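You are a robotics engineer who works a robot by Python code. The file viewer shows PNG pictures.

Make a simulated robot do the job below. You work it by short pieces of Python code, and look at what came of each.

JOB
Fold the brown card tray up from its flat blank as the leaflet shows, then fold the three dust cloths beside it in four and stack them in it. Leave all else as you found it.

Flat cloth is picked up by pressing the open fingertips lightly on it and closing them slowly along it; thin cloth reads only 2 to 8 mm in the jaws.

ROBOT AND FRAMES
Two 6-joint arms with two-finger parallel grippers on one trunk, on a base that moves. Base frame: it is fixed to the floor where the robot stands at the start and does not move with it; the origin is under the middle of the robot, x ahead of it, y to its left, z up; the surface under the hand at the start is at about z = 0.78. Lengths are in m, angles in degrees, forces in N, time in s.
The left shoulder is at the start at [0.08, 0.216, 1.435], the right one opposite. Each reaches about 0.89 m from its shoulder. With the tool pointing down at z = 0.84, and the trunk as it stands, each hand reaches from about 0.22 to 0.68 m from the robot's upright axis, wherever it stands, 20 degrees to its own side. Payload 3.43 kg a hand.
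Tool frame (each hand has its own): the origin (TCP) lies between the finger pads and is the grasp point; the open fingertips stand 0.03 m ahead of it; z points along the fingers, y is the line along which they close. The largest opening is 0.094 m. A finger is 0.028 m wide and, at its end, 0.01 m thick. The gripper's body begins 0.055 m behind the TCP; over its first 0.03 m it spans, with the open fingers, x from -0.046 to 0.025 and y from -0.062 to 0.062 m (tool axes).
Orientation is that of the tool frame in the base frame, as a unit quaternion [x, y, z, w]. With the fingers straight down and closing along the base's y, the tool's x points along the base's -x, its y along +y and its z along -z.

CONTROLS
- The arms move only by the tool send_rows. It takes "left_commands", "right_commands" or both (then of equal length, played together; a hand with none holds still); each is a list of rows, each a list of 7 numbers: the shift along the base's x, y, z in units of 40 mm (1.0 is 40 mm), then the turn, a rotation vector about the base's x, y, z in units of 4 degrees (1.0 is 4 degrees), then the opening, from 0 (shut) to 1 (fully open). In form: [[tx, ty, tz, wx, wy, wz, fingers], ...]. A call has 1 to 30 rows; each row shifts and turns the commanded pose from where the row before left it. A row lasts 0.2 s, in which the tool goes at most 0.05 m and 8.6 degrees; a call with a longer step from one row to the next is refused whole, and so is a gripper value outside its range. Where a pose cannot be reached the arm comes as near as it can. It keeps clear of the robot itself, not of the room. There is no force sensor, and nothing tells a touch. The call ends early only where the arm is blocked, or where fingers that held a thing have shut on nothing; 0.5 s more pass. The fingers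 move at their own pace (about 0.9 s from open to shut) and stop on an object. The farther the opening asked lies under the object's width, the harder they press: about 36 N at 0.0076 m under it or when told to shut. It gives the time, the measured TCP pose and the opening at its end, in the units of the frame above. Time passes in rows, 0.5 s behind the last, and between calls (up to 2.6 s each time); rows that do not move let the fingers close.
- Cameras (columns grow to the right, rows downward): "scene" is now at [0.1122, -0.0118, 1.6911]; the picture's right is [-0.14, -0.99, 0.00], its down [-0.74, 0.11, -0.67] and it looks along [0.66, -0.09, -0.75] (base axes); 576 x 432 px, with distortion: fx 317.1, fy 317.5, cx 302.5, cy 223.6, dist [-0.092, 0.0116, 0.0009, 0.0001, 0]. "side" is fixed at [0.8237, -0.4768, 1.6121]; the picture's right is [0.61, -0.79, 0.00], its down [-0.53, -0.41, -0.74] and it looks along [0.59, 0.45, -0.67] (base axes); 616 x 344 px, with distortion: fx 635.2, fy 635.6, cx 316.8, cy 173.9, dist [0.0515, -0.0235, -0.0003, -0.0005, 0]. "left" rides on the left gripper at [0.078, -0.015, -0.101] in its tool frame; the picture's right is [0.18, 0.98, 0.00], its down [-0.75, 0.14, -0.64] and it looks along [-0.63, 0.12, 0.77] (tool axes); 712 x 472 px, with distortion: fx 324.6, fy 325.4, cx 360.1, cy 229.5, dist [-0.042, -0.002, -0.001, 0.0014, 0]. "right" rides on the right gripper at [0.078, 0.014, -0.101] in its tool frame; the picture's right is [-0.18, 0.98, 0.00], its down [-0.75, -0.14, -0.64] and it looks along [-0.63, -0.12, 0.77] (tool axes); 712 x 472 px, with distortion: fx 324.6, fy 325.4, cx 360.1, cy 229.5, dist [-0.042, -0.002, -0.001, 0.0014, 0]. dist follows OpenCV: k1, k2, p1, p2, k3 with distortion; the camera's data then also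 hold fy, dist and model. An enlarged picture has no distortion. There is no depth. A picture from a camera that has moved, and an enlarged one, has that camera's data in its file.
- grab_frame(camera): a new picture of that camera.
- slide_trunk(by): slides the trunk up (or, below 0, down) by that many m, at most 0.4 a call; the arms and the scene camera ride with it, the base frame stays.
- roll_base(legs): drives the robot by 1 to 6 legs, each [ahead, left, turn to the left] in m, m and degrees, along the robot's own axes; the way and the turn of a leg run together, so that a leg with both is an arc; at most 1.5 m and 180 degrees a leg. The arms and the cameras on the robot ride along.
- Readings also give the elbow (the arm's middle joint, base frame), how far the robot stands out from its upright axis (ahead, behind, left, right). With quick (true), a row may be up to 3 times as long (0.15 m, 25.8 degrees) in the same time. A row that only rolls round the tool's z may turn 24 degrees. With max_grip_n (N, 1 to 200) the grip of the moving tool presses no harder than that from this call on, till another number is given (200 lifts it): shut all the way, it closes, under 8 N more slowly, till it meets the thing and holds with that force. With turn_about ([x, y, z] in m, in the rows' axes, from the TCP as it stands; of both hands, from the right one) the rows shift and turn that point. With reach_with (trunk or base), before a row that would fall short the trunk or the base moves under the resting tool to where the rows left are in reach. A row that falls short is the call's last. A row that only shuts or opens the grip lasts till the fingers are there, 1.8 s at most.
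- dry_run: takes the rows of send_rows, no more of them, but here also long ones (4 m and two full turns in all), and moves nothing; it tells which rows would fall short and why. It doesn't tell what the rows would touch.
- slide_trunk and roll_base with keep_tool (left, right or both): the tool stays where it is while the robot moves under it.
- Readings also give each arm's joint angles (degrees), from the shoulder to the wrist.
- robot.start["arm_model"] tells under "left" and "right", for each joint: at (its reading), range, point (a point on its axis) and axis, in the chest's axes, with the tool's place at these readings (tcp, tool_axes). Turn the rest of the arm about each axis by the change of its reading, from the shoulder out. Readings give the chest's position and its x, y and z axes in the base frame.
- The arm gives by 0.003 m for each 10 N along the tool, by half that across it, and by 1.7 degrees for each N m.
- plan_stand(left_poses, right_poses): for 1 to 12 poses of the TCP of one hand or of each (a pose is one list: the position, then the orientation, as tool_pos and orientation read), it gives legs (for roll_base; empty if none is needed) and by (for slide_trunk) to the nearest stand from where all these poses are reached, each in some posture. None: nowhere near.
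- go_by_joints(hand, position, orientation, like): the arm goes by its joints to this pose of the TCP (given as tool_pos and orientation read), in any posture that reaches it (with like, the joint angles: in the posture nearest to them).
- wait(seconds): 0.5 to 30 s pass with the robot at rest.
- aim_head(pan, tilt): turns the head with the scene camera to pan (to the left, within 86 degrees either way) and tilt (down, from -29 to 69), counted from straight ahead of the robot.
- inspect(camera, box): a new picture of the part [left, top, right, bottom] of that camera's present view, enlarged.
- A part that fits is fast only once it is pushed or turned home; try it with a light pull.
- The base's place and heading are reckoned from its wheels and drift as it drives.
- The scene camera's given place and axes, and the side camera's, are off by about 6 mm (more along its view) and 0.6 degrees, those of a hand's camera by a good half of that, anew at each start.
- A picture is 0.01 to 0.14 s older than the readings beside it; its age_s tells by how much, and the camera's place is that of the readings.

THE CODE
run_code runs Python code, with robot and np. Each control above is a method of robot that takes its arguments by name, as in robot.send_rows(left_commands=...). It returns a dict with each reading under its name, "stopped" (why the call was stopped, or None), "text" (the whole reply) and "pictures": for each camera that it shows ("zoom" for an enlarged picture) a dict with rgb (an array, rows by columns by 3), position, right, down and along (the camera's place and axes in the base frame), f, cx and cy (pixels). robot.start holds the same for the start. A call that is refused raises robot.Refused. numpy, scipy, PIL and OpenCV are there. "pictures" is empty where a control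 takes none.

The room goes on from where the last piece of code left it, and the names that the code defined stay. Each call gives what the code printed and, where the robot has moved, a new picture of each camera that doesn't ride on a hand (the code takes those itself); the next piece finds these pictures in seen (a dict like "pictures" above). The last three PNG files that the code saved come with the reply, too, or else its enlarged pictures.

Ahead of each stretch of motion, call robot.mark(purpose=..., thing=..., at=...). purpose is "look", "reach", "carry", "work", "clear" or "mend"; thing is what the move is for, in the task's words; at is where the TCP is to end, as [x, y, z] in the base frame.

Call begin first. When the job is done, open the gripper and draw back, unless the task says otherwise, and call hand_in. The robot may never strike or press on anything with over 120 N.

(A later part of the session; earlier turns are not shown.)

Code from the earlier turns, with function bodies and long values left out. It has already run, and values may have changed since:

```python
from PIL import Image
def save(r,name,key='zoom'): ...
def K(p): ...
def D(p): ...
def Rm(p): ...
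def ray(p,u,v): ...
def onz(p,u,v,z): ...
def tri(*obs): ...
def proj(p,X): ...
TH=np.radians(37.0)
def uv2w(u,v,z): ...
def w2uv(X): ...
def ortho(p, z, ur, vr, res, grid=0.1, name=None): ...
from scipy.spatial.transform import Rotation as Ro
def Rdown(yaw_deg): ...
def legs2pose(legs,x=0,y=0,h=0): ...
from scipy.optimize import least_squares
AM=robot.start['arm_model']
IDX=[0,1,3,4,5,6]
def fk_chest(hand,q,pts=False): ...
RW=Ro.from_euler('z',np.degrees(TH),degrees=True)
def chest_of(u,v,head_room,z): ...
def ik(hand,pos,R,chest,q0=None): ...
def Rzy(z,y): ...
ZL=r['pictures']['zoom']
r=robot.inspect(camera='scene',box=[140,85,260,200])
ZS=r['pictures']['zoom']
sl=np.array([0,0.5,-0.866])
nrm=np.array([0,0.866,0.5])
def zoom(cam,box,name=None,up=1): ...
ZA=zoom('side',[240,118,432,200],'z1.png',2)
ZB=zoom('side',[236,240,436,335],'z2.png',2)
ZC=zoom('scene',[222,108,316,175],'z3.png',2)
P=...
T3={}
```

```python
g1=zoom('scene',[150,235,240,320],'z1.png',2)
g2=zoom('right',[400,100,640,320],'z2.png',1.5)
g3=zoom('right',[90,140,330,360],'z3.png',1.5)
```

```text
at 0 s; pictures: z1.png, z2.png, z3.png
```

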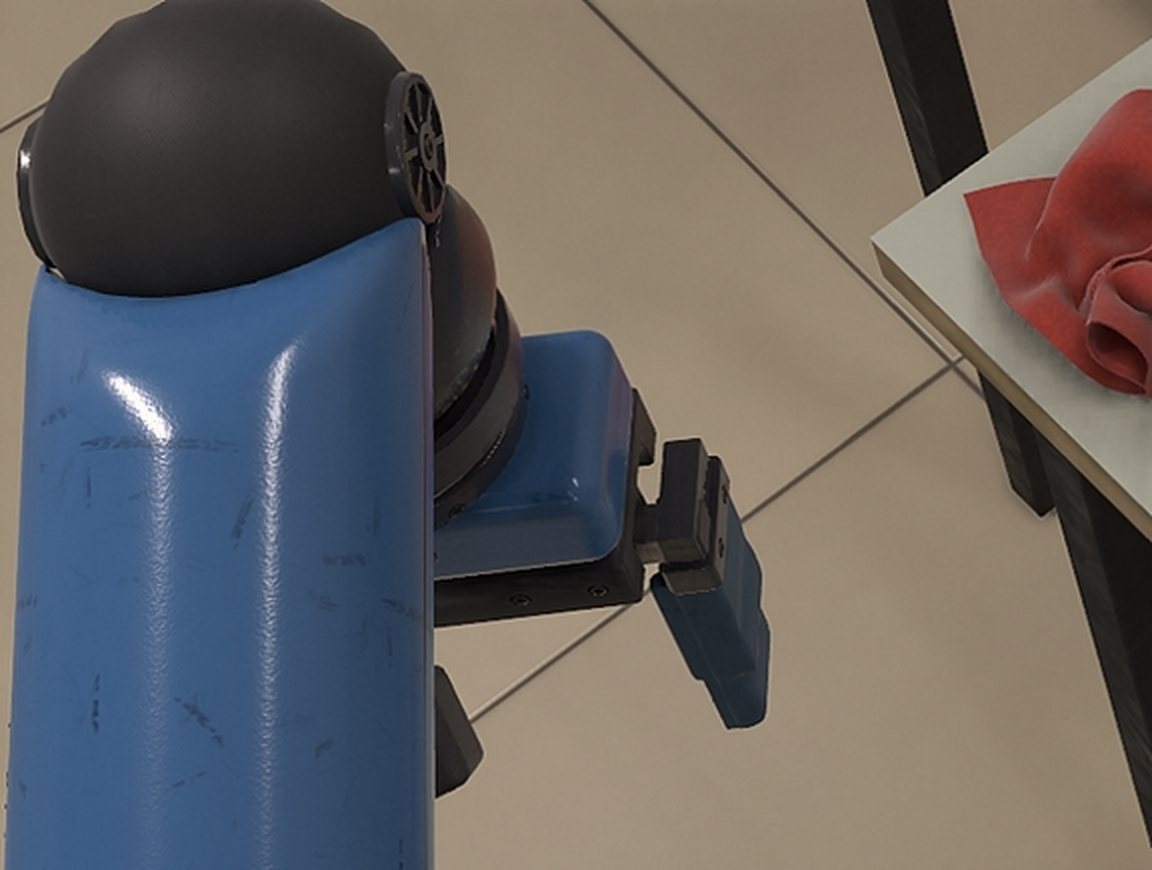

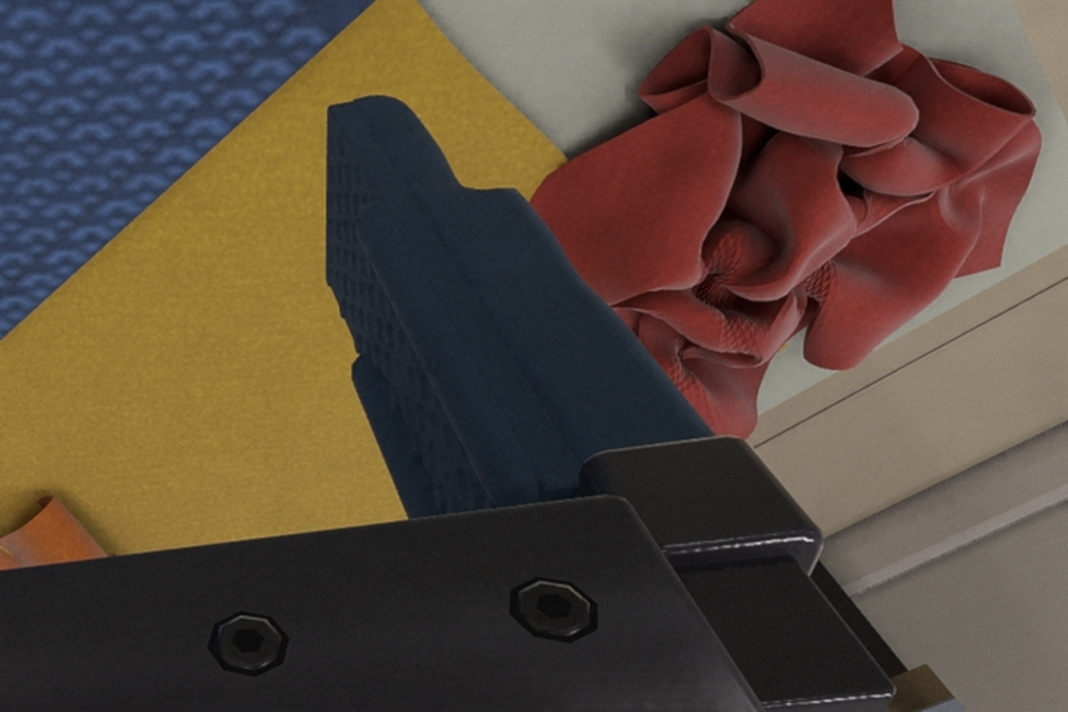

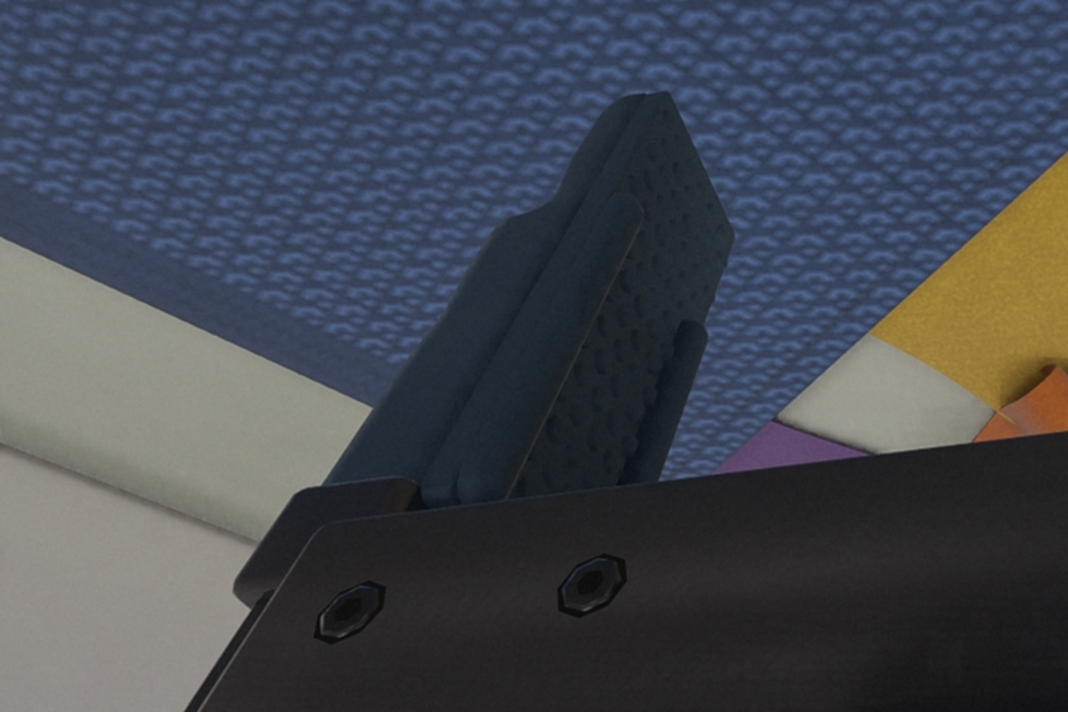

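```python
st=robot.start
Tp=np.array(st['right_tool_pos']);Tr=Ro.from_quat(st['right_orientation'])
def tool_hit(p,u,v,axis,val):
    o,d=ray(p,u,v); o=Tr.inv().apply(o-Tp); d=Tr.inv().apply(d); return o+d*(val-o[axis])/d[axis]
for nm,(a,b) in {'tip_in':(329,104),'tip_out':(400,99),'step_in':(463,187),'step_out':(513,189),'ridge':(365,205),'root_out':(713,435),'carr':(745,438),'carr2':(822,540)}.items():
    print(nm,tool_hit(g2,a/1.5,b/1.5,0,0.014))
print('far tip',tool_hit(g2,328/1.5,283/1.5,2,0.03),tool_hit(g2,329/1.5,104/1.5,2,0.03))
for nm,(a,b) in {'tip_in':(667,92),'tip_out':(620,98),'step_in':(555,195),'step_out':(505,220),'ridge':(640,205),'root_out':(325,483)}.items():
    print(nm,tool_hit(g3,a/1.5,b/1.5,0,0.014))
print('far tip',tool_hit(g3,735/1.5,235/1.5,2,0.03),tool_hit(g3,667/1.5,92/1.5,2,0.03))
# wrist size
o,d1=ray(g1,20/2,180/2);o,d2=ray(g1,445/2,150/2); W=np.array([0.5292,0.2226,0.9654+0.205]); print('wrist dia',np.linalg.norm(d1-d2)*np.linalg.norm(W-o))
o,d1=ray(g1,15/2,600/2);o,d2=ray(g1,433/2,600/2); W=np.array([0.43,0.2226,1.16]); print('forearm',np.linalg.norm(d1-d2)*np.linalg.norm(W-o))
```

```text
tip_in [0.014  0.0456 0.0329]
tip_out [0.014  0.0544 0.0306]
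step_in [0.014  0.0543 0.0054]
step_out [0.014  0.0591 0.0033]
ridge [0.014  0.0432 0.005 ]
root_out [ 0.014   0.0593 -0.0392]
carr [ 0.014   0.0613 -0.04  ]
carr2 [ 0.014   0.0608 -0.051 ]
far tip [-0.0133  0.045   0.03  ] [0.0154 0.0449 0.03  ]
tip_in [ 0.014  -0.0512  0.0325]
tip_out [ 0.014  -0.0589  0.0333]
step_in [ 0.014  -0.0599  0.0081]
step_out [ 0.014  -0.0652  0.004 ]
ridge [ 0.014  -0.0463  0.0023]
root_out [ 0.014  -0.0661 -0.0386]
far tip [-0.0114 -0.0497  0.03  ] [ 0.0152 -0.05    0.03  ]
wrist dia 0.07879724758015054
forearm 0.07137660187518835
at 0 s; pictures: none, as the robot has not moved
```

```python
for nm,a,b in [('topR',(177,178),(403,156)),('topL',(227,10),(197,26)),('botR',(103,316),(334,403)),('baseR',(237,318),(465,332))]:
    X,e=tri((ZL,*a),(ZS,*b)); print(nm,w2uv(X),e)
def leafR(phi,tilt=0,yaw=0,sgn=-1):
    z=np.cos(np.radians(phi))*sl+np.sin(np.radians(phi))*np.array([1.,0,0])
    return Ro.from_euler('z',yaw,degrees=True)*Ro.from_euler('x',tilt,degrees=True)*Rzy(z,sgn*nrm)
for ub,vb,zs in [(1.2,-0.09,1.43),(1.2,-0.09,1.5),(1.25,-0.09,1.43),(1.25,-0.09,1.47),(1.22,-0.11,1.47)]:
  ch=chest_of(ub,vb,-90,zs)
  for phi in [0,-15,15]:
    q0=[-20,55,0,25,10,-105,-64]; out=[]
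    for u,v,z,t in [(1.245,-0.635,1.04,0),(1.25,-0.63,1.1,0),(1.45,-0.65,1.06,-8),(1.74,-0.635,1.04,0)]:
        q,e,a,P=ik('left',[u,v,z],leafR(phi,t),ch,q0); q0=q
        out.append((round(q[3]),round(q[5]),round(e,1)))
    print(ub,vb,zs,phi,out)
```

```text
topR [ 1.0374 -0.6461  1.0528] [0.0049, 0.0049]
topL [ 1.4509 -0.6436  1.0558] [0.0055, 0.0055]
botR [ 1.0377 -0.4972  0.7988] [0.0074, 0.0074]
baseR [ 1.0378 -0.6869  0.7952] [0.0063, 0.0063]
1.2 -0.09 1.43 0 [(2, -107, np.float64(25.8)), (2, -115, np.float64(39.2)), (2, -108, np.float64(47.6)), (12, -104, np.float64(1.8))]
1.2 -0.09 1.43 -15 [(29, -115, np.float64(39.4)), (2, -113, np.float64(46.0)), (2, -108, np.float64(45.2)), (13, -108, np.float64(14.6))]
1.2 -0.09 1.43 15 [(2, -109, np.float64(18.3)), (2, -115, np.float64(37.3)), (2, -108, np.float64(48.1)), (2, -95, np.float64(8.7))]
1.2 -0.09 1.5 0 [(40, -115, np.float64(5.7)), (20, -115, np.float64(30.6)), (56, -115, np.float64(31.8)), (12, -96, np.float64(13.9))]
1.2 -0.09 1.5 -15 [(50, -115, np.float64(2.5)), (33, -115, np.float64(41.4)), (53, -115, np.float64(30.2)), (12, -99, np.float64(26.3))]
1.2 -0.09 1.5 15 [(33, -115, np.float64(1.0)), (14, -115, np.float64(21.5)), (59, -115, np.float64(26.4)), (12, -92, np.float64(2.7))]
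1.25 -0.09 1.43 0 [(2, -105, np.float64(17.9)), (2, -113, np.float64(30.8)), (2, -108, np.float64(48.0)), (2, -102, np.float64(7.7))]
1.25 -0.09 1.43 -15 [(42, -115, np.float64(30.3)), (2, -110, np.float64(39.5)), (2, -108, np.float64(47.8)), (12, -111, np.float64(2.1))]
1.25 -0.09 1.43 15 [(2, -107, np.float64(8.6)), (2, -115, np.float64(21.5)), (2, -108, np.float64(46.4)), (2, -99, np.float64(18.0))]
1.25 -0.09 1.47 0 [(36, -115, np.float64(7.8)), (16, -115, np.float64(26.9)), (43, -115, np.float64(52.3)), (26, -109, np.float64(0.0))]
1.25 -0.09 1.47 -15 [(50, -115, np.float64(6.5)), (28, -115, np.float64(40.3)), (57, -115, np.float64(48.3)), (12, -106, np.float64(8.9))]
1.25 -0.09 1.47 15 [(27, -115, np.float64(0.2)), (2, -110, np.float64(15.2)), (2, -103, np.float64(38.7)), (2, -94, np.float64(10.8))]
1.22 -0.11 1.47 0 [(32, -115, np.float64(28.1)), (2, -111, np.float64(38.9)), (2, -104, np.float64(49.9)), (2, -96, np.float64(2.6))]
1.22 -0.11 1.47 -15 [(55, -115, np.float64(28.2)), (70, -115, np.float64(57.3)), (70, -115, np.float64(54.3)), (12, -106, np.float64(8.3))]
1.22 -0.11 1.47 15 [(22, -115, np.float64(18.0)), (2, -113, np.float64(30.5)), (2, -105, np.float64(49.4)), (2, -93, np.float64(13.7))]
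at 0 s; pictures: none, as the robot has not moved
```

```python
def leaf_path(ub,vb,zs,ud,lift=0.02,gz=0.02,phi=0,verbose=True):
    ch=chest_of(ub,vb,-90,zs)
    top=np.array([1.244,-0.645,1.05]); g=top+gz*sl
    q0=[-25,55,0,25,10,-105,-64]; out=[]
    L=[(g-0.065*np.array([0,0.2,-0.98]),-15),(g-0.03*np.array([0,0.3,-0.95]),-8),(g,0),(g+[0,-0.005,lift],0)]
    for s in [0.25,0.5,0.75]:
        L.append((g+[(ud-g[0])*s,-0.005-0.045*(1-(2*s-1)**2),lift],0))
    L+=[(g+[ud-g[0],-0.005,lift],0),(g+[ud-g[0],0,0],0),(g+[ud-g[0],0,0]-0.065*np.array([0,0.2,-0.98]),-15)]
    for p,t in L:
        q,e,a,P=ik('left',p,leafR(phi,t),ch,q0); q0=q.copy(); q0[3]=max(q0[3],20)
        out.append((round(q[3]),round(q[5]),round(float(e),1)))
    return out
for vb in [-0.09,-0.10,-0.11,-0.12]:
    print(vb,leaf_path(1.274,vb,1.508,1.735))
```

```text
-0.09 [(60, -115, 4.5), (46, -111, 0.0), (12, -98, 1.3), (20, -104, 0.0), (27, -110, 0.0), (28, -111, 0.0), (27, -110, 0.0), (20, -104, 0.0), (12, -98, 1.3), (60, -115, 4.5)]
-0.1 [(62, -115, 10.1), (50, -113, 0.0), (27, -106, 0.0), (32, -110, 0.0), (36, -114, 0.0), (37, -115, 0.3), (36, -114, 0.0), (32, -110, 0.0), (27, -106, 0.0), (62, -115, 10.1)]
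-0.11 [(65, -115, 15.1), (54, -115, 0.3), (36, -110, 0.0), (39, -113, 0.0), (38, -115, 5.1), (36, -115, 7.4), (38, -115, 5.1), (39, -113, 0.0), (36, -110, 0.0), (65, -115, 15.1)]
-0.12 [(68, -115, 19.3), (56, -115, 6.4), (42, -113, 0.0), (43, -115, 2.5), (38, -115, 12.1), (36, -115, 14.4), (38, -115, 12.1), (43, -115, 2.6), (42, -113, 0.0), (68, -115, 19.4)]
at 0 s; pictures: none, as the robot has not moved
```

```python
LAST=dict(robot.start)
CMD={}
def meas(h,r=None):
    r=r or LAST
    return w2uv(np.array(r[h+'_tool_pos'])), RW.inv()*Ro.from_quat(r[h+'_orientation']), r[h+'_grip_width']
def sync(hs=('left','right')):
    for h in hs:
        p,R,w=meas(h); CMD[h]=(p,R,CMD[h][2] if h in CMD else 1.0)
sync()
def chest_now():
    return w2uv(np.array(LAST['chest position'])), RW.inv().as_matrix()@np.array(LAST['chest axes']).T
def base_now():
    x,y,h=LAST['robot x, y, heading']; return np.r_[w2uv([x,y,0])[:2],h-np.degrees(TH)]
def W(p): return [round(float(x),4) for x in uv2w(p[0],p[1],p[2])]
def mark(purpose,thing,at): robot.mark(purpose=purpose,thing=thing,at=W(at))
def seg(a,b,v=0.04,w=7.0,n=None):
    """poses from a (excl.) to b, at most v m and w deg a row"""
    d=np.linalg.norm(b[0]-a[0]); ang=np.degrees((b[1]*a[1].inv()).magnitude())
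    n=n or max(1,int(np.ceil(max(d/v,ang/w)-1e-9)))
    rv=(b[1]*a[1].inv()).as_rotvec()
    return [(a[0]+(b[0]-a[0])*k/n,Ro.from_rotvec(rv*k/n)*a[1],a[2]+(b[2]-a[2])*k/n) for k in range(1,n+1)]
def path(h,wps,start=None):
    """wps: (pos,R,opening[,v[,w[,n]]]); None keeps the last"""
    cur=start or CMD[h]; out=[]
    for wp in wps:
        b=(np.array(wp[0],float) if wp[0] is not None else cur[0],wp[1] if wp[1] is not None else cur[1],wp[2] if wp[2] is not None else cur[2])
        out+=seg(cur,b,*wp[3:]); cur=b
    return out
def torows(start,poses):
    rows=[];cur=start
    for p in poses:
        rows.append([float(x) for x in np.r_[RW.apply(p[0]-cur[0])/0.04,np.degrees(RW.apply((p[1]*cur[1].inv()).as_rotvec()))/4,np.clip(p[2],0,1)]]); cur=p
    return rows
def report():
    for h in ('left','right'):
        p,R,w=meas(h); c=CMD[h]
        print(h,p,'err mm',((p-c[0])*1000).round(1),'deg',round(np.degrees((R*c[1].inv()).magnitude()),1),'w',w,'q',LAST[h+'_joint angles'])
    print('t',LAST['t'],'chest z',LAST['chest position'][2],'stopped',LAST.get('stopped'))
def pad(L,Rr):
    if L and Rr:
        n=max(len(L),len(Rr)); L=L+[L[-1]]*(n-len(L)); Rr=Rr+[Rr[-1]]*(n-len(Rr))
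    return L,Rr
def go(left=None,right=None,quiet=False,**kw):
    global LAST
    left,right=pad(left,right); n=len(left or right); nc=int(np.ceil(n/30)); step=int(np.ceil(n/nc))
    for i in range(0,n,step):
        a={}
        for h,P in (('left',left),('right',right)):
            if P: a[h+'_commands']=torows(CMD[h],P[i:i+step])
        r=robot.send_rows(**a,**kw); LAST={k:v for k,v in r.items() if k!='pictures'}
        for h,P in (('left',left),('right',right)):
            if P: CMD[h]=P[i:i+step][-1]
        if r['stopped']:
            print('STOPPED',r['text']); report(); raise RuntimeError('stopped')
    if not quiet: report()
    return r
def dry(left=None,right=None):
    left,right=pad(left,right); a={}; n=len(left or right)
    ks=np.unique(np.linspace(0,n-1,min(n,30)).round().astype(int))
    for h,P in (('left',left),('right',right)):
        if P: a[h+'_commands']=torows(CMD[h],[P[k] for k in ks])
    r=robot.dry_run(**a); print('dry:',r['text'])
def simq(h,poses,chest=None,q0=None,every=1,show=True):
    chest=chest or chest_now(); q=np.array(q0 if q0 is not None else LAST[h+'_joint angles'],float); out=[]
    for i,p in enumerate(poses):
        q1=q.copy(); q1[3]=max(q1[3],15)
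        q,e,a,P=ik(h,p[0],p[1],chest,q1); out.append((q,e,a,P))
        if show and (i%every==0 or i==len(poses)-1 or e>1): print(i,p[0],q[IDX].round(0),'err',round(float(e),1),round(float(a),1),'elbow',P[3].round(2))
    return out
def after(r):
    global LAST
    LAST={k:v for k,v in r.items() if k!='pictures'}; sync(); print('base',base_now()); report()
def grab(cam,name=None):
    p=robot.grab_frame(camera=cam)['pictures'][cam]
    if name: Image.fromarray(p['rgb']).save(name)
    return p
def Rtool(yaw,fwd=0,side=0):
    """tool down; yaw: turn about the vertical from 'y along u, camera toward the robot'; fwd: tips toward -v; side: tips toward +u"""
    return Ro.from_euler('y',-side,degrees=True)*Ro.from_euler('x',-fwd,degrees=True)*Rdown(-90+yaw)
print(Rtool(0).as_matrix().round(2),Rtool(0,30).apply([0,0,1]),Rtool(0,0,30).apply([0,0,1]),leafR(0,-15).as_matrix().round(2),Rtool(90).as_matrix().round(2))
ortho(grab('left'),0.0,(-0.6,2.2),(-0.8,1.4),0.003,0.2,'z1.png')
```

```text
[[-0.  1.  0.]
 [ 1.  0.  0.]
 [ 0.  0. -1.]] [ 0.    -0.5   -0.866] [ 0.5    0.    -0.866] [[ 1.    0.    0.  ]
 [ 0.   -0.97  0.26]
 [ 0.   -0.26 -0.97]] [[-1.  0.  0.]
 [ 0.  1.  0.]
 [ 0.  0. -1.]]
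at 0 s; pictures: z1.png
```

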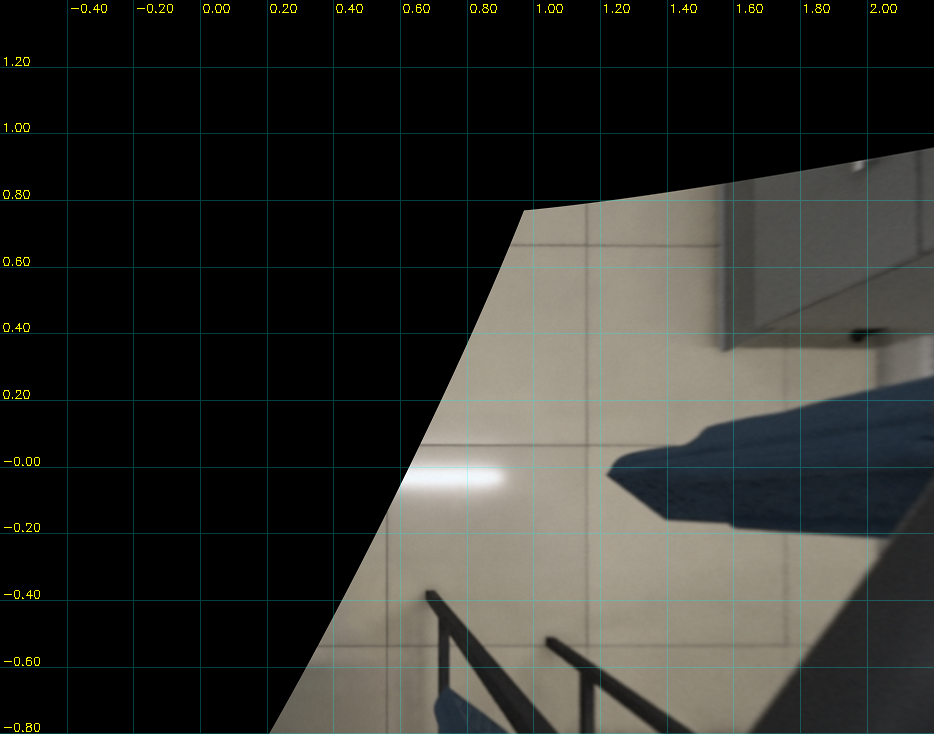

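```python
STAND=np.array([1.274,-0.10,-90.])
def carry_pose(p,R,frm,to):
    Rz=Ro.from_euler('z',to[2]-frm[2],degrees=True)
    return Rz.apply(np.array(p)-[frm[0],frm[1],0])+[to[0],to[1],0], Rz*R
b=base_now(); print(b)
pL,RL=carry_pose([1.244,-0.665,1.125],leafR(0,-27),STAND,b)
pR,RR=carry_pose([1.07,-0.50,1.03],Rtool(0,30),STAND,b)
ch=chest_now(); ch[0][2]=1.508
sL=(CMD['left'][0]+[0,0,0.073],CMD['left'][1],1.0); sR=(CMD['right'][0]+[0,0,0.073],CMD['right'][1],1.0)
PL=path('left',[(pL,RL,1.0)],sL); PR=path('right',[(pR,RR,1.0,0.04,7,len(PL))],sR)
simq('left',PL,ch,every=3); simq('right',PR,ch,every=3);
```

```text
[ -0.0031  -0.0006 -37.1   ]
0 [ 0.5468 -0.158   1.0451] [  -2.   17.   93.    0. -111.   -5.] err 0.0 0.0 elbow [0.31 0.04 1.17]
3 [ 0.5175 -0.2098  1.065 ] [  -9.   20.   92.    1. -114.  -19.] err 0.0 0.0 elbow [0.31 0.01 1.18]
6 [ 0.4882 -0.2616  1.085 ] [ -15.   25.   89.    1. -115.  -33.] err 1.2 0.3 elbow [ 0.31 -0.02  1.19]
7 [ 0.4784 -0.2789  1.0917] [ -17.   26.   88.    1. -115.  -38.] err 2.3 0.7 elbow [ 0.31 -0.03  1.2 ]
8 [ 0.4686 -0.2962  1.0984] [ -19.   28.   86.    1. -115.  -42.] err 3.1 0.9 elbow [ 0.31 -0.04  1.21]
9 [ 0.4588 -0.3135  1.105 ] [ -21.   30.   84.    1. -115.  -47.] err 3.7 0.9 elbow [ 0.31 -0.06  1.21]
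10 [ 0.449  -0.3308  1.1117] [ -23.   32.   82.    1. -115.  -52.] err 3.8 0.9 elbow [ 0.3  -0.07  1.22]
11 [ 0.4393 -0.348   1.1183] [ -25.   34.   79.    2. -115.  -58.] err 3.4 0.8 elbow [ 0.3  -0.08  1.23]
12 [ 0.4295 -0.3653  1.125 ] [ -27.   37.   76.    2. -115.  -63.] err 2.4 0.5 elbow [ 0.3  -0.1   1.24]
0 [ 0.3465 -0.5175  1.0798] [  -1.   26.   86.   -0. -110.    1.] err 0.0 0.0 elbow [ 0.09 -0.33  1.2 ]
3 [ 0.3081 -0.4893  1.0674] [  -1.   14.  101.   -0. -106.    1.] err 0.0 0.0 elbow [ 0.04 -0.29  1.17]
6 [ 0.2697 -0.4611  1.0549] [  -2.    3.  113.   -0. -100.    2.] err 0.0 0.0 elbow [-0.02 -0.25  1.15]
9 [ 0.2313 -0.4328  1.0425] [ -2.  -9. 122.  -1. -89.   2.] err 0.0 0.0 elbow [-0.08 -0.21  1.14]
12 [ 0.1929 -0.4046  1.03  ] [ -2. -22. 127.  -1. -76.   2.] err 0.0 0.0 elbow [-0.15 -0.16  1.16]
at 0 s; pictures: none, as the robot has not moved
```

```python
pL,RL=carry_pose([1.244,-0.675,1.125],leafR(0,-35),STAND,b)
mark('reach','leaflet',[1.244,-0.635,1.033])
after(robot.slide_trunk(by=0.073))
PL=path('left',[(pL,RL,1.0)]); PR=path('right',[(pR,RR,1.0,0.04,7,len(PL))])
dry(PL,PR)
go(PL,PR)
mark('look','floor on the way to the table',CMD['left'][0])
r=robot.aim_head(pan=50,tilt=62); after(r)
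S1=grab('scene'); ortho(S1,0.0,(-0.6,2.2),(-0.8,1.4),0.003,0.2,'z1.png')
```

```text
base [ -0.0031  -0.0006 -37.1   ]
left [ 0.5565 -0.1402  1.0378] err mm [0. 0. 0.] deg 0.0 w 0.094 q [0.9, 16.4, 0.0, 93.4, 0.0, -109.8, -0.9]
right [ 0.3591 -0.5268  1.0833] err mm [0. 0. 0.] deg 0.0 w 0.094 q [-1.2, 30.1, 0.0, 80.3, 0.0, -110.5, 1.3]
t 1.5 chest z 1.5076 stopped None
dry: every row is in reach
left [ 0.4374 -0.3722  1.1255] err mm [-0.1 -0.8  0.5] deg 0.2 w 0.094 q [-27.6, 34.1, 0.0, 81.2, -2.2, -110.8, -63.3]
right [ 0.1927 -0.4045  1.0312] err mm [-0.3  0.1  1.2] deg 0.0 w 0.094 q [-2.3, -21.9, 0.0, 127.8, -1.2, -75.9, 2.4]
t 4.6 chest z 1.5076 stopped None
base [ -0.0031  -0.0006 -37.1   ]
left [ 0.4375 -0.3719  1.1255] err mm [0. 0. 0.] deg 0.0 w 0.094 q [-27.6, 34.0, 0.0, 81.2, -2.2, -110.8, -63.3]
right [ 0.1925 -0.4046  1.0312] err mm [0. 0. 0.] deg 0.0 w 0.094 q [-2.3, -21.9, 0.0, 127.8, -1.2, -75.9, 2.4]
t 6.3 chest z 1.5076 stopped None
at 6 s; pictures: scene, side, z1.png
```

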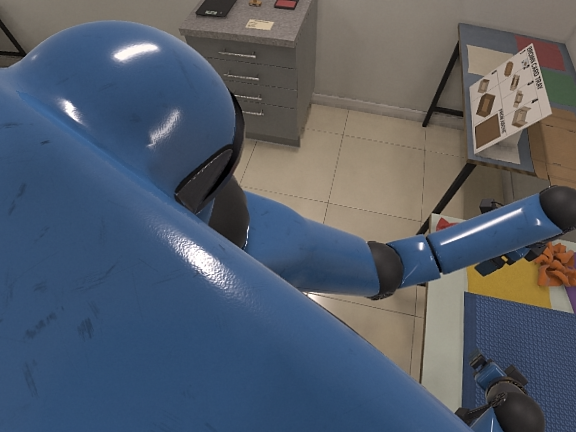

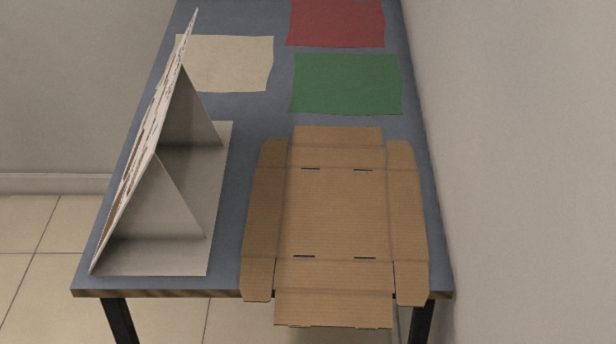

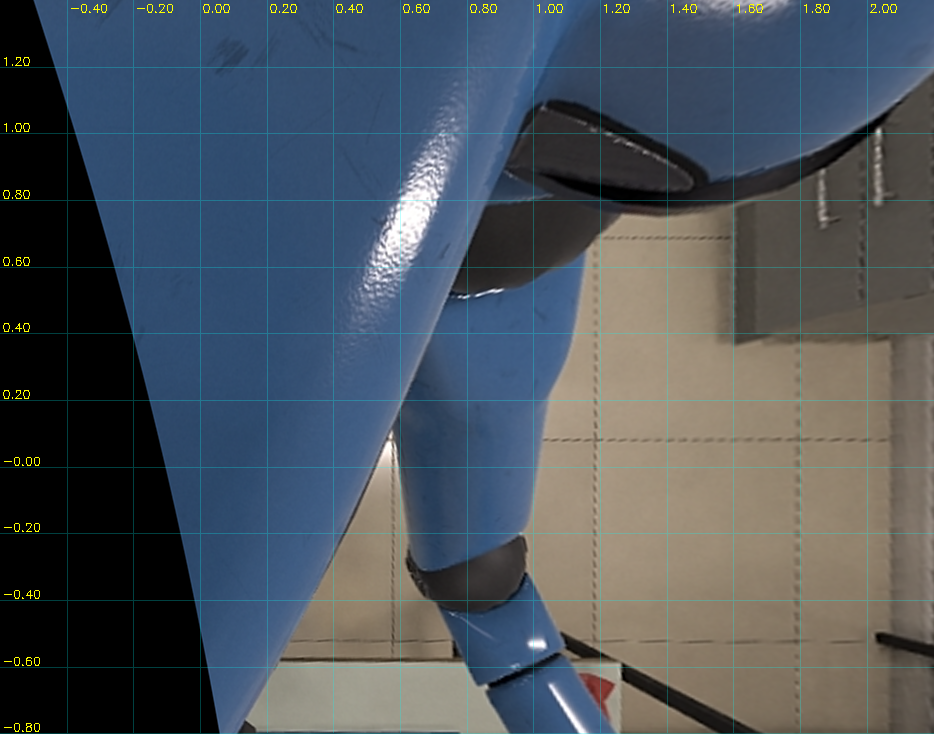

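```python
def leg_to(t,frm=None):
    b=base_now() if frm is None else np.array(frm); d=Ro.from_euler('z',-b[2],degrees=True).apply([t[0]-b[0],t[1]-b[1],0])[:2]
    th=np.radians(t[2]-b[2])
    if abs(th)>1e-4:
        V=np.array([[np.sin(th),-(1-np.cos(th))],[1-np.cos(th),np.sin(th)]])/th; d=np.linalg.solve(V,d)
    return [float(d[0]),float(d[1]),float(np.degrees(th))]
mark('reach','leaflet',[1.244,-0.635,1.033])
after(robot.aim_head(pan=-3,tilt=58))
l=leg_to([0.80,0.03,-62]); print(l)
after(robot.roll_base(legs=[l]))
```

```text
base [ -0.0031  -0.0006 -37.1   ]
left [ 0.4376 -0.3719  1.1255] err mm [0. 0. 0.] deg 0.0 w 0.094 q [-27.6, 34.0, 0.0, 81.2, -2.2, -110.8, -63.3]
right [ 0.1925 -0.4046  1.0312] err mm [0. 0. 0.] deg 0.0 w 0.094 q [-2.3, -21.9, 0.0, 127.8, -1.2, -75.9, 2.4]
t 7.9 chest z 1.5076 stopped None
[0.5016869285681262, 0.635935461154171, -24.9]
base [  0.7959   0.0456 -62.    ]
left [ 1.0333 -0.4751  1.1259] err mm [0. 0. 0.] deg 0.0 w 0.094 q [-27.6, 34.0, 0.0, 81.2, -2.2, -110.8, -63.3]
right [ 0.7978 -0.4007  1.0313] err mm [0. 0. 0.] deg 0.0 w 0.094 q [-2.3, -21.9, 0.0, 127.8, -1.2, -75.9, 2.4]
t 12.9 chest z 1.5076 stopped None
at 13 s; pictures: scene, side
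```

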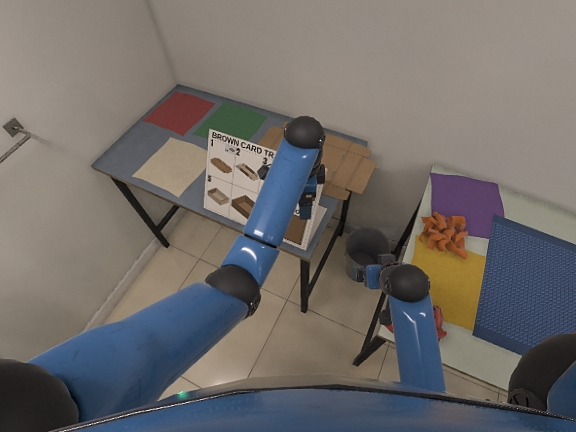

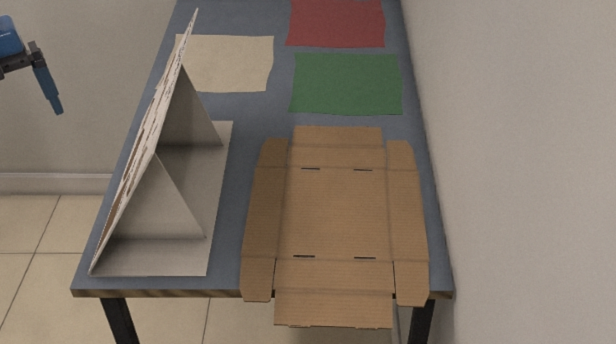

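```python
S2=grab('scene')
ortho(S2,0.79,(0.8,2.2),(-1.2,-0.3),0.00125,0.1,'z1.png')
Z2=zoom('scene',[190,110,350,260],'z2.png',2)
L2=grab('left','z3.png')
```

```text
at 13 s; pictures: z1.png, z2.png, z3.png
```

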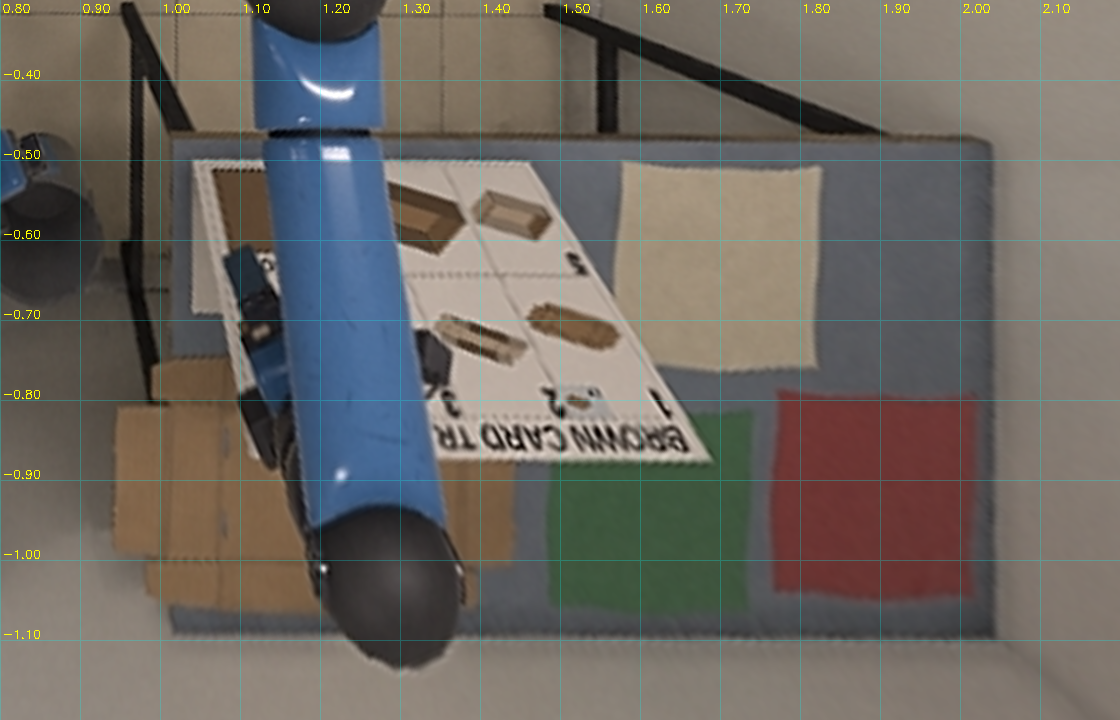

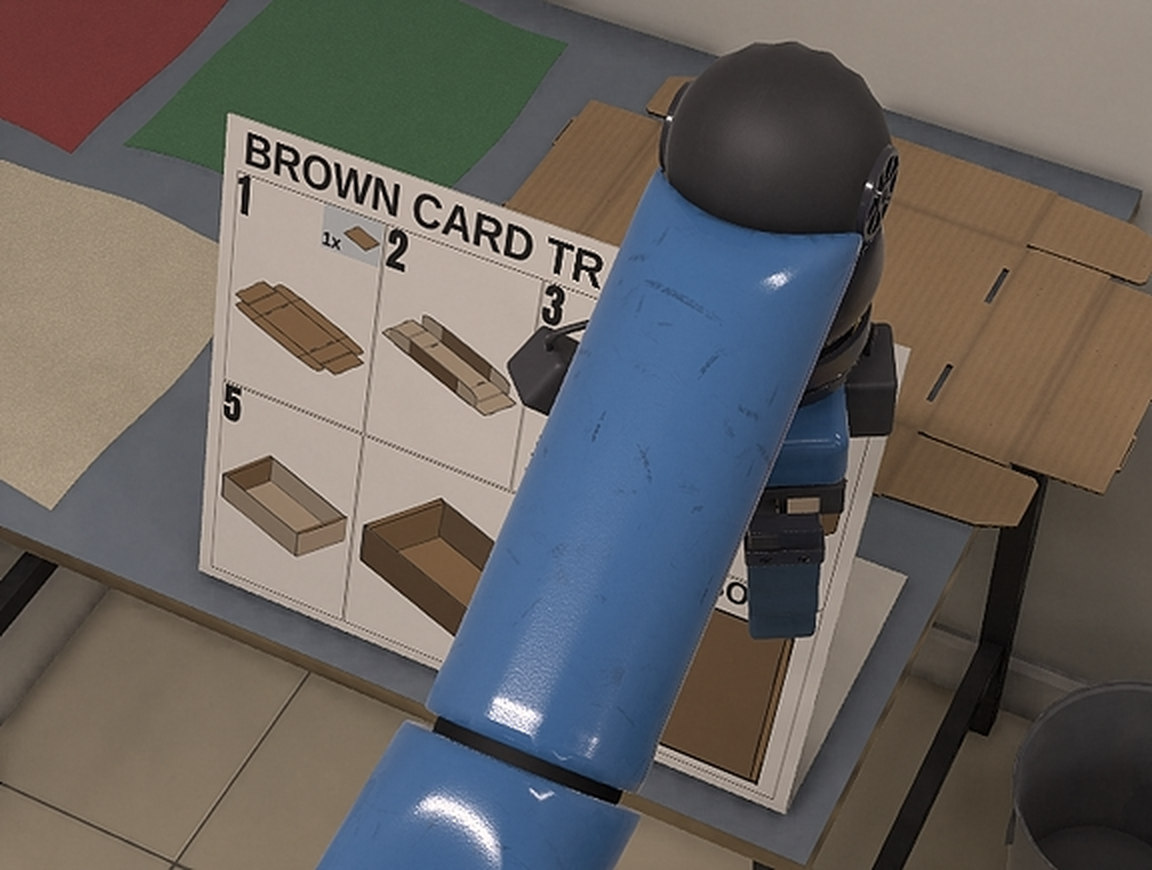

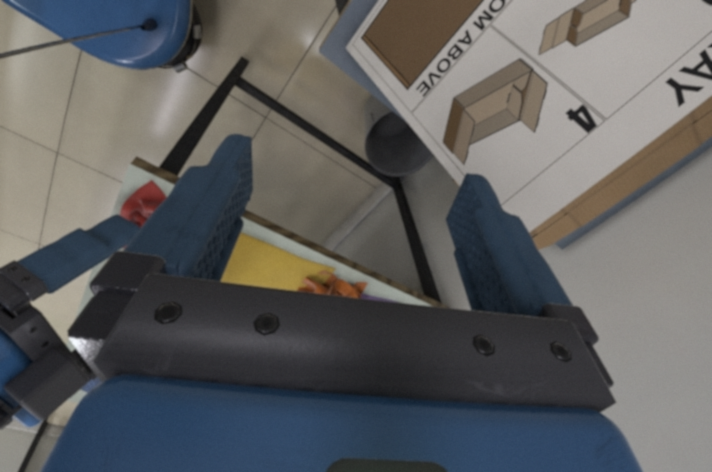

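```python
for nm,a,b in [('topR',(177,178),(910/2,348/2)),('topL',(227,10),(229/2,113/2)),('botR',(103,316),(788/2,812/2)),('baseR',(237,318),(908/2,576/2))]:
    X,e=tri((ZL,*a),(Z2,*b)); print(nm,w2uv(X),e)
print(w2uv(onz(Z2,229/2,113/2,1.054)),w2uv(onz(Z2,910/2,348/2,1.054)))
l=leg_to([1.274,-0.103,-90]); print(l)
mark('reach','leaflet',[1.244,-0.635,1.033])
after(robot.roll_base(legs=[l]))
grab('left','z1.png');grab('right','z2.png');
```

```text
topR [ 1.0364 -0.6471  1.049 ] [0.0013, 0.0013]
topL [ 1.451  -0.6448  1.052 ] [0.0024, 0.0024]
botR [ 1.0351 -0.4985  0.7923] [0.0013, 0.0013]
baseR [ 1.0361 -0.6884  0.7896] [0.0015, 0.0015]
[ 1.452  -0.6455  1.054 ] [ 1.0361 -0.6441  1.054 ]
[0.2624442653298752, 0.43223337135080653, -28.0]
base [  1.2679  -0.1133 -90.6   ]
left [ 1.2261 -0.6816  1.1262] err mm [0. 0. 0.] deg 0.0 w 0.094 q [-27.6, 34.0, 0.0, 81.2, -2.2, -110.8, -63.3]
right [ 1.0549 -0.5037  1.0314] err mm [0. 0. 0.] deg 0.0 w 0.094 q [-2.3, -21.9, 0.0, 127.8, -1.2, -75.9, 2.4]
t 16.1 chest z 1.5076 stopped None
at 16 s; pictures: scene, side, z1.png, z2.png
```

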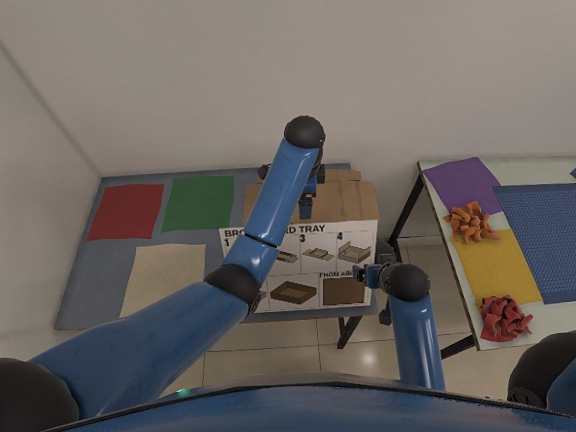

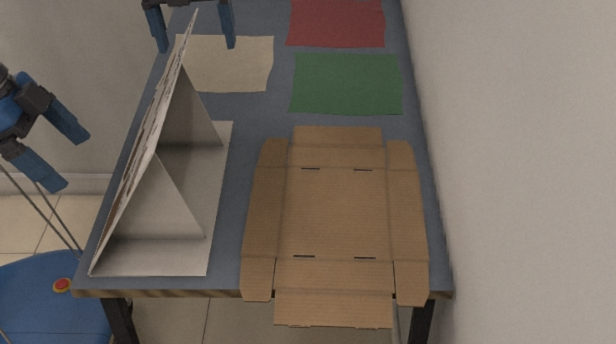

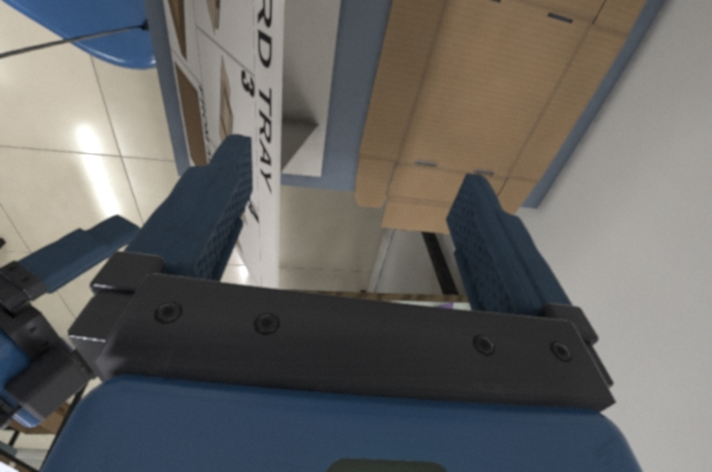

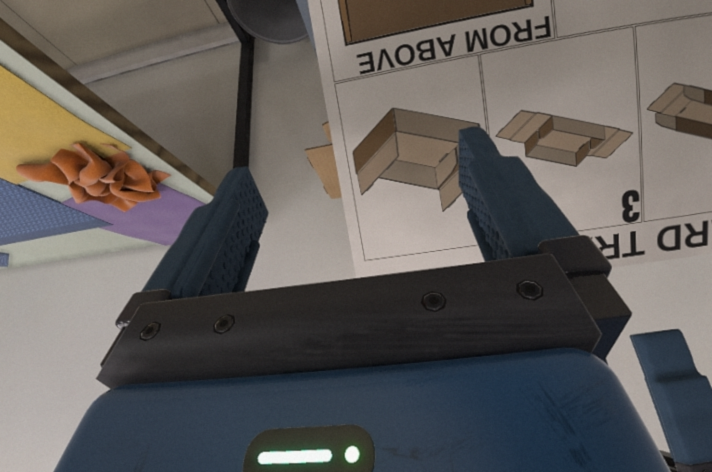

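```python
CAL0=dict(LAST)
C1=zoom('side',[130,0,250,68],'z1.png',2)
C2=zoom('side',[0,85,200,200],'z2.png',2)
C3=zoom('left',[250,0,600,240],'z3.png',1.75)
```

```text
at 16 s; pictures: z1.png, z2.png, z3.png
```

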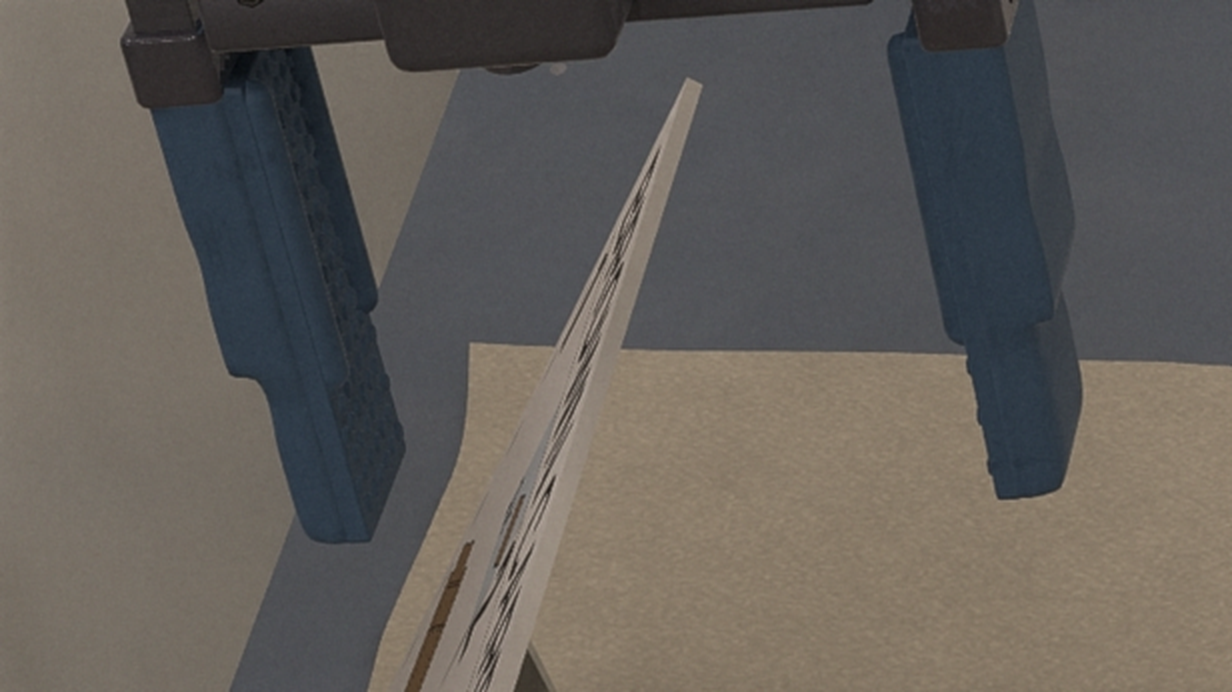

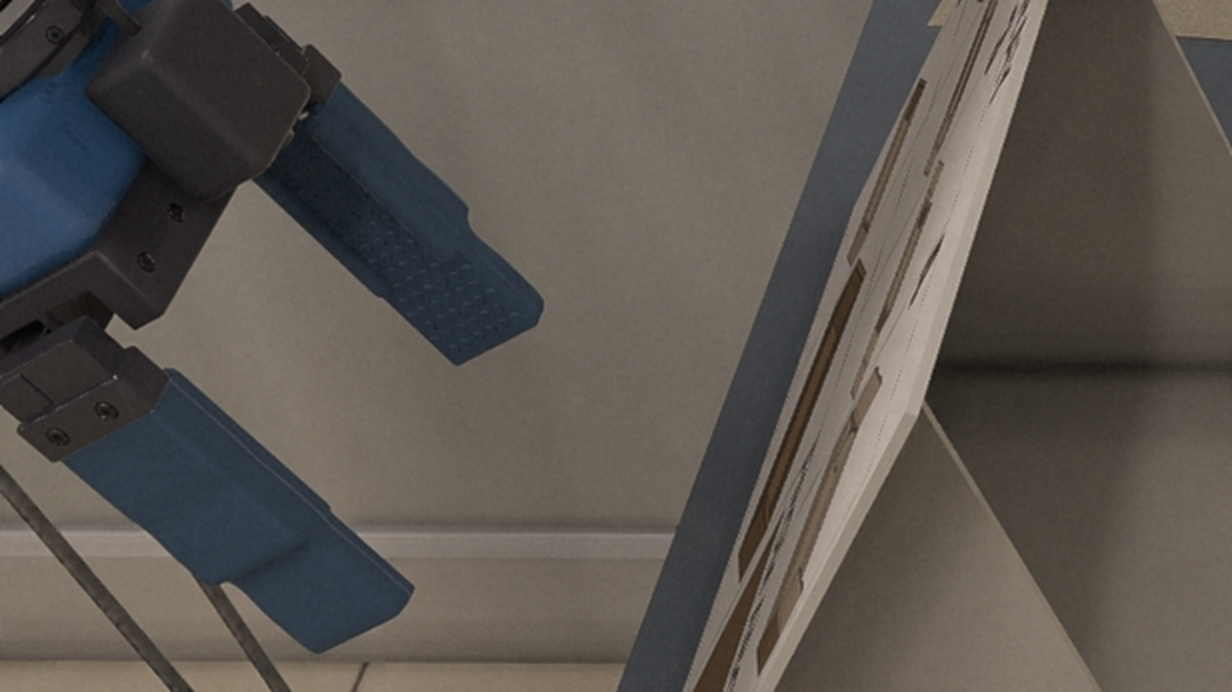

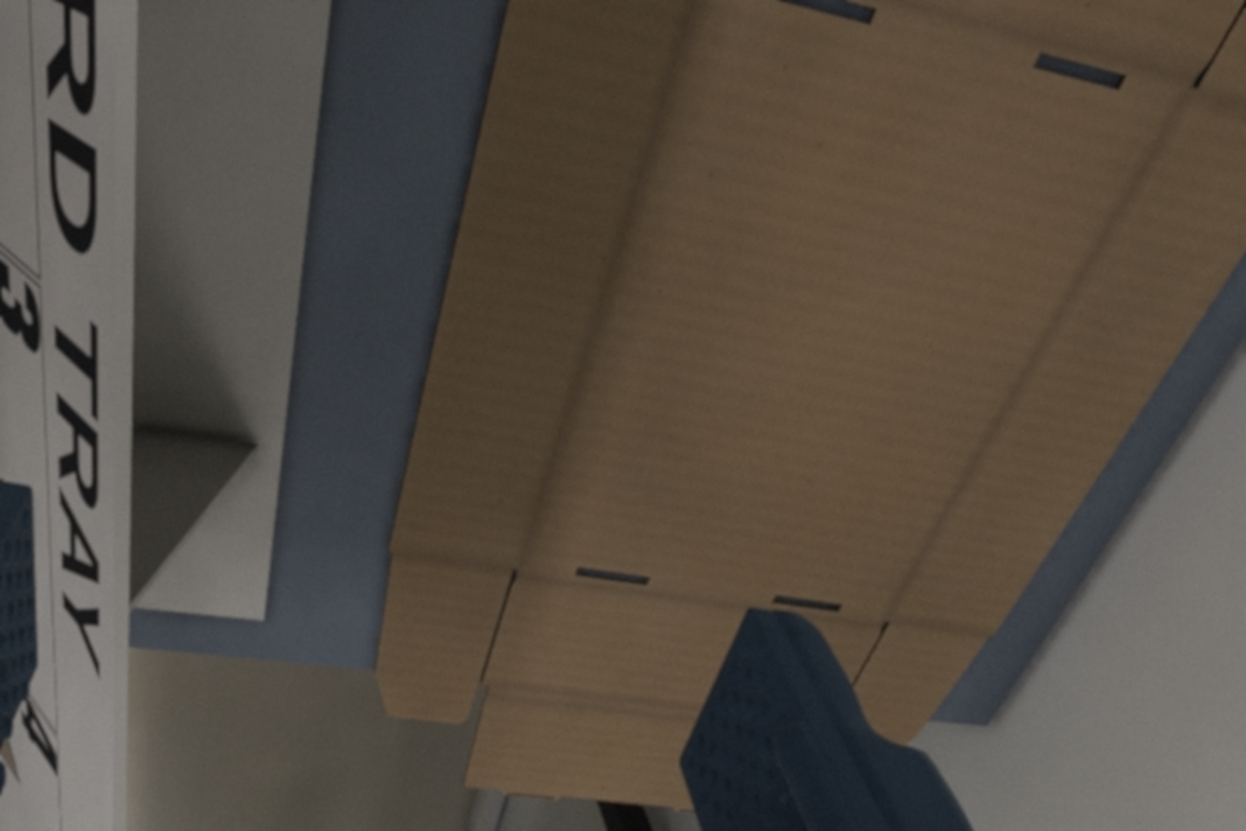

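```python
C4=zoom('scene',[235,155,395,275],'z1.png',2)
C5=zoom('scene',[50,160,280,335],'z2.png',2)
C6=zoom('right',[200,20,560,290],'z3.png',1.75)
```

```text
at 16 s; pictures: z1.png, z2.png, z3.png
```

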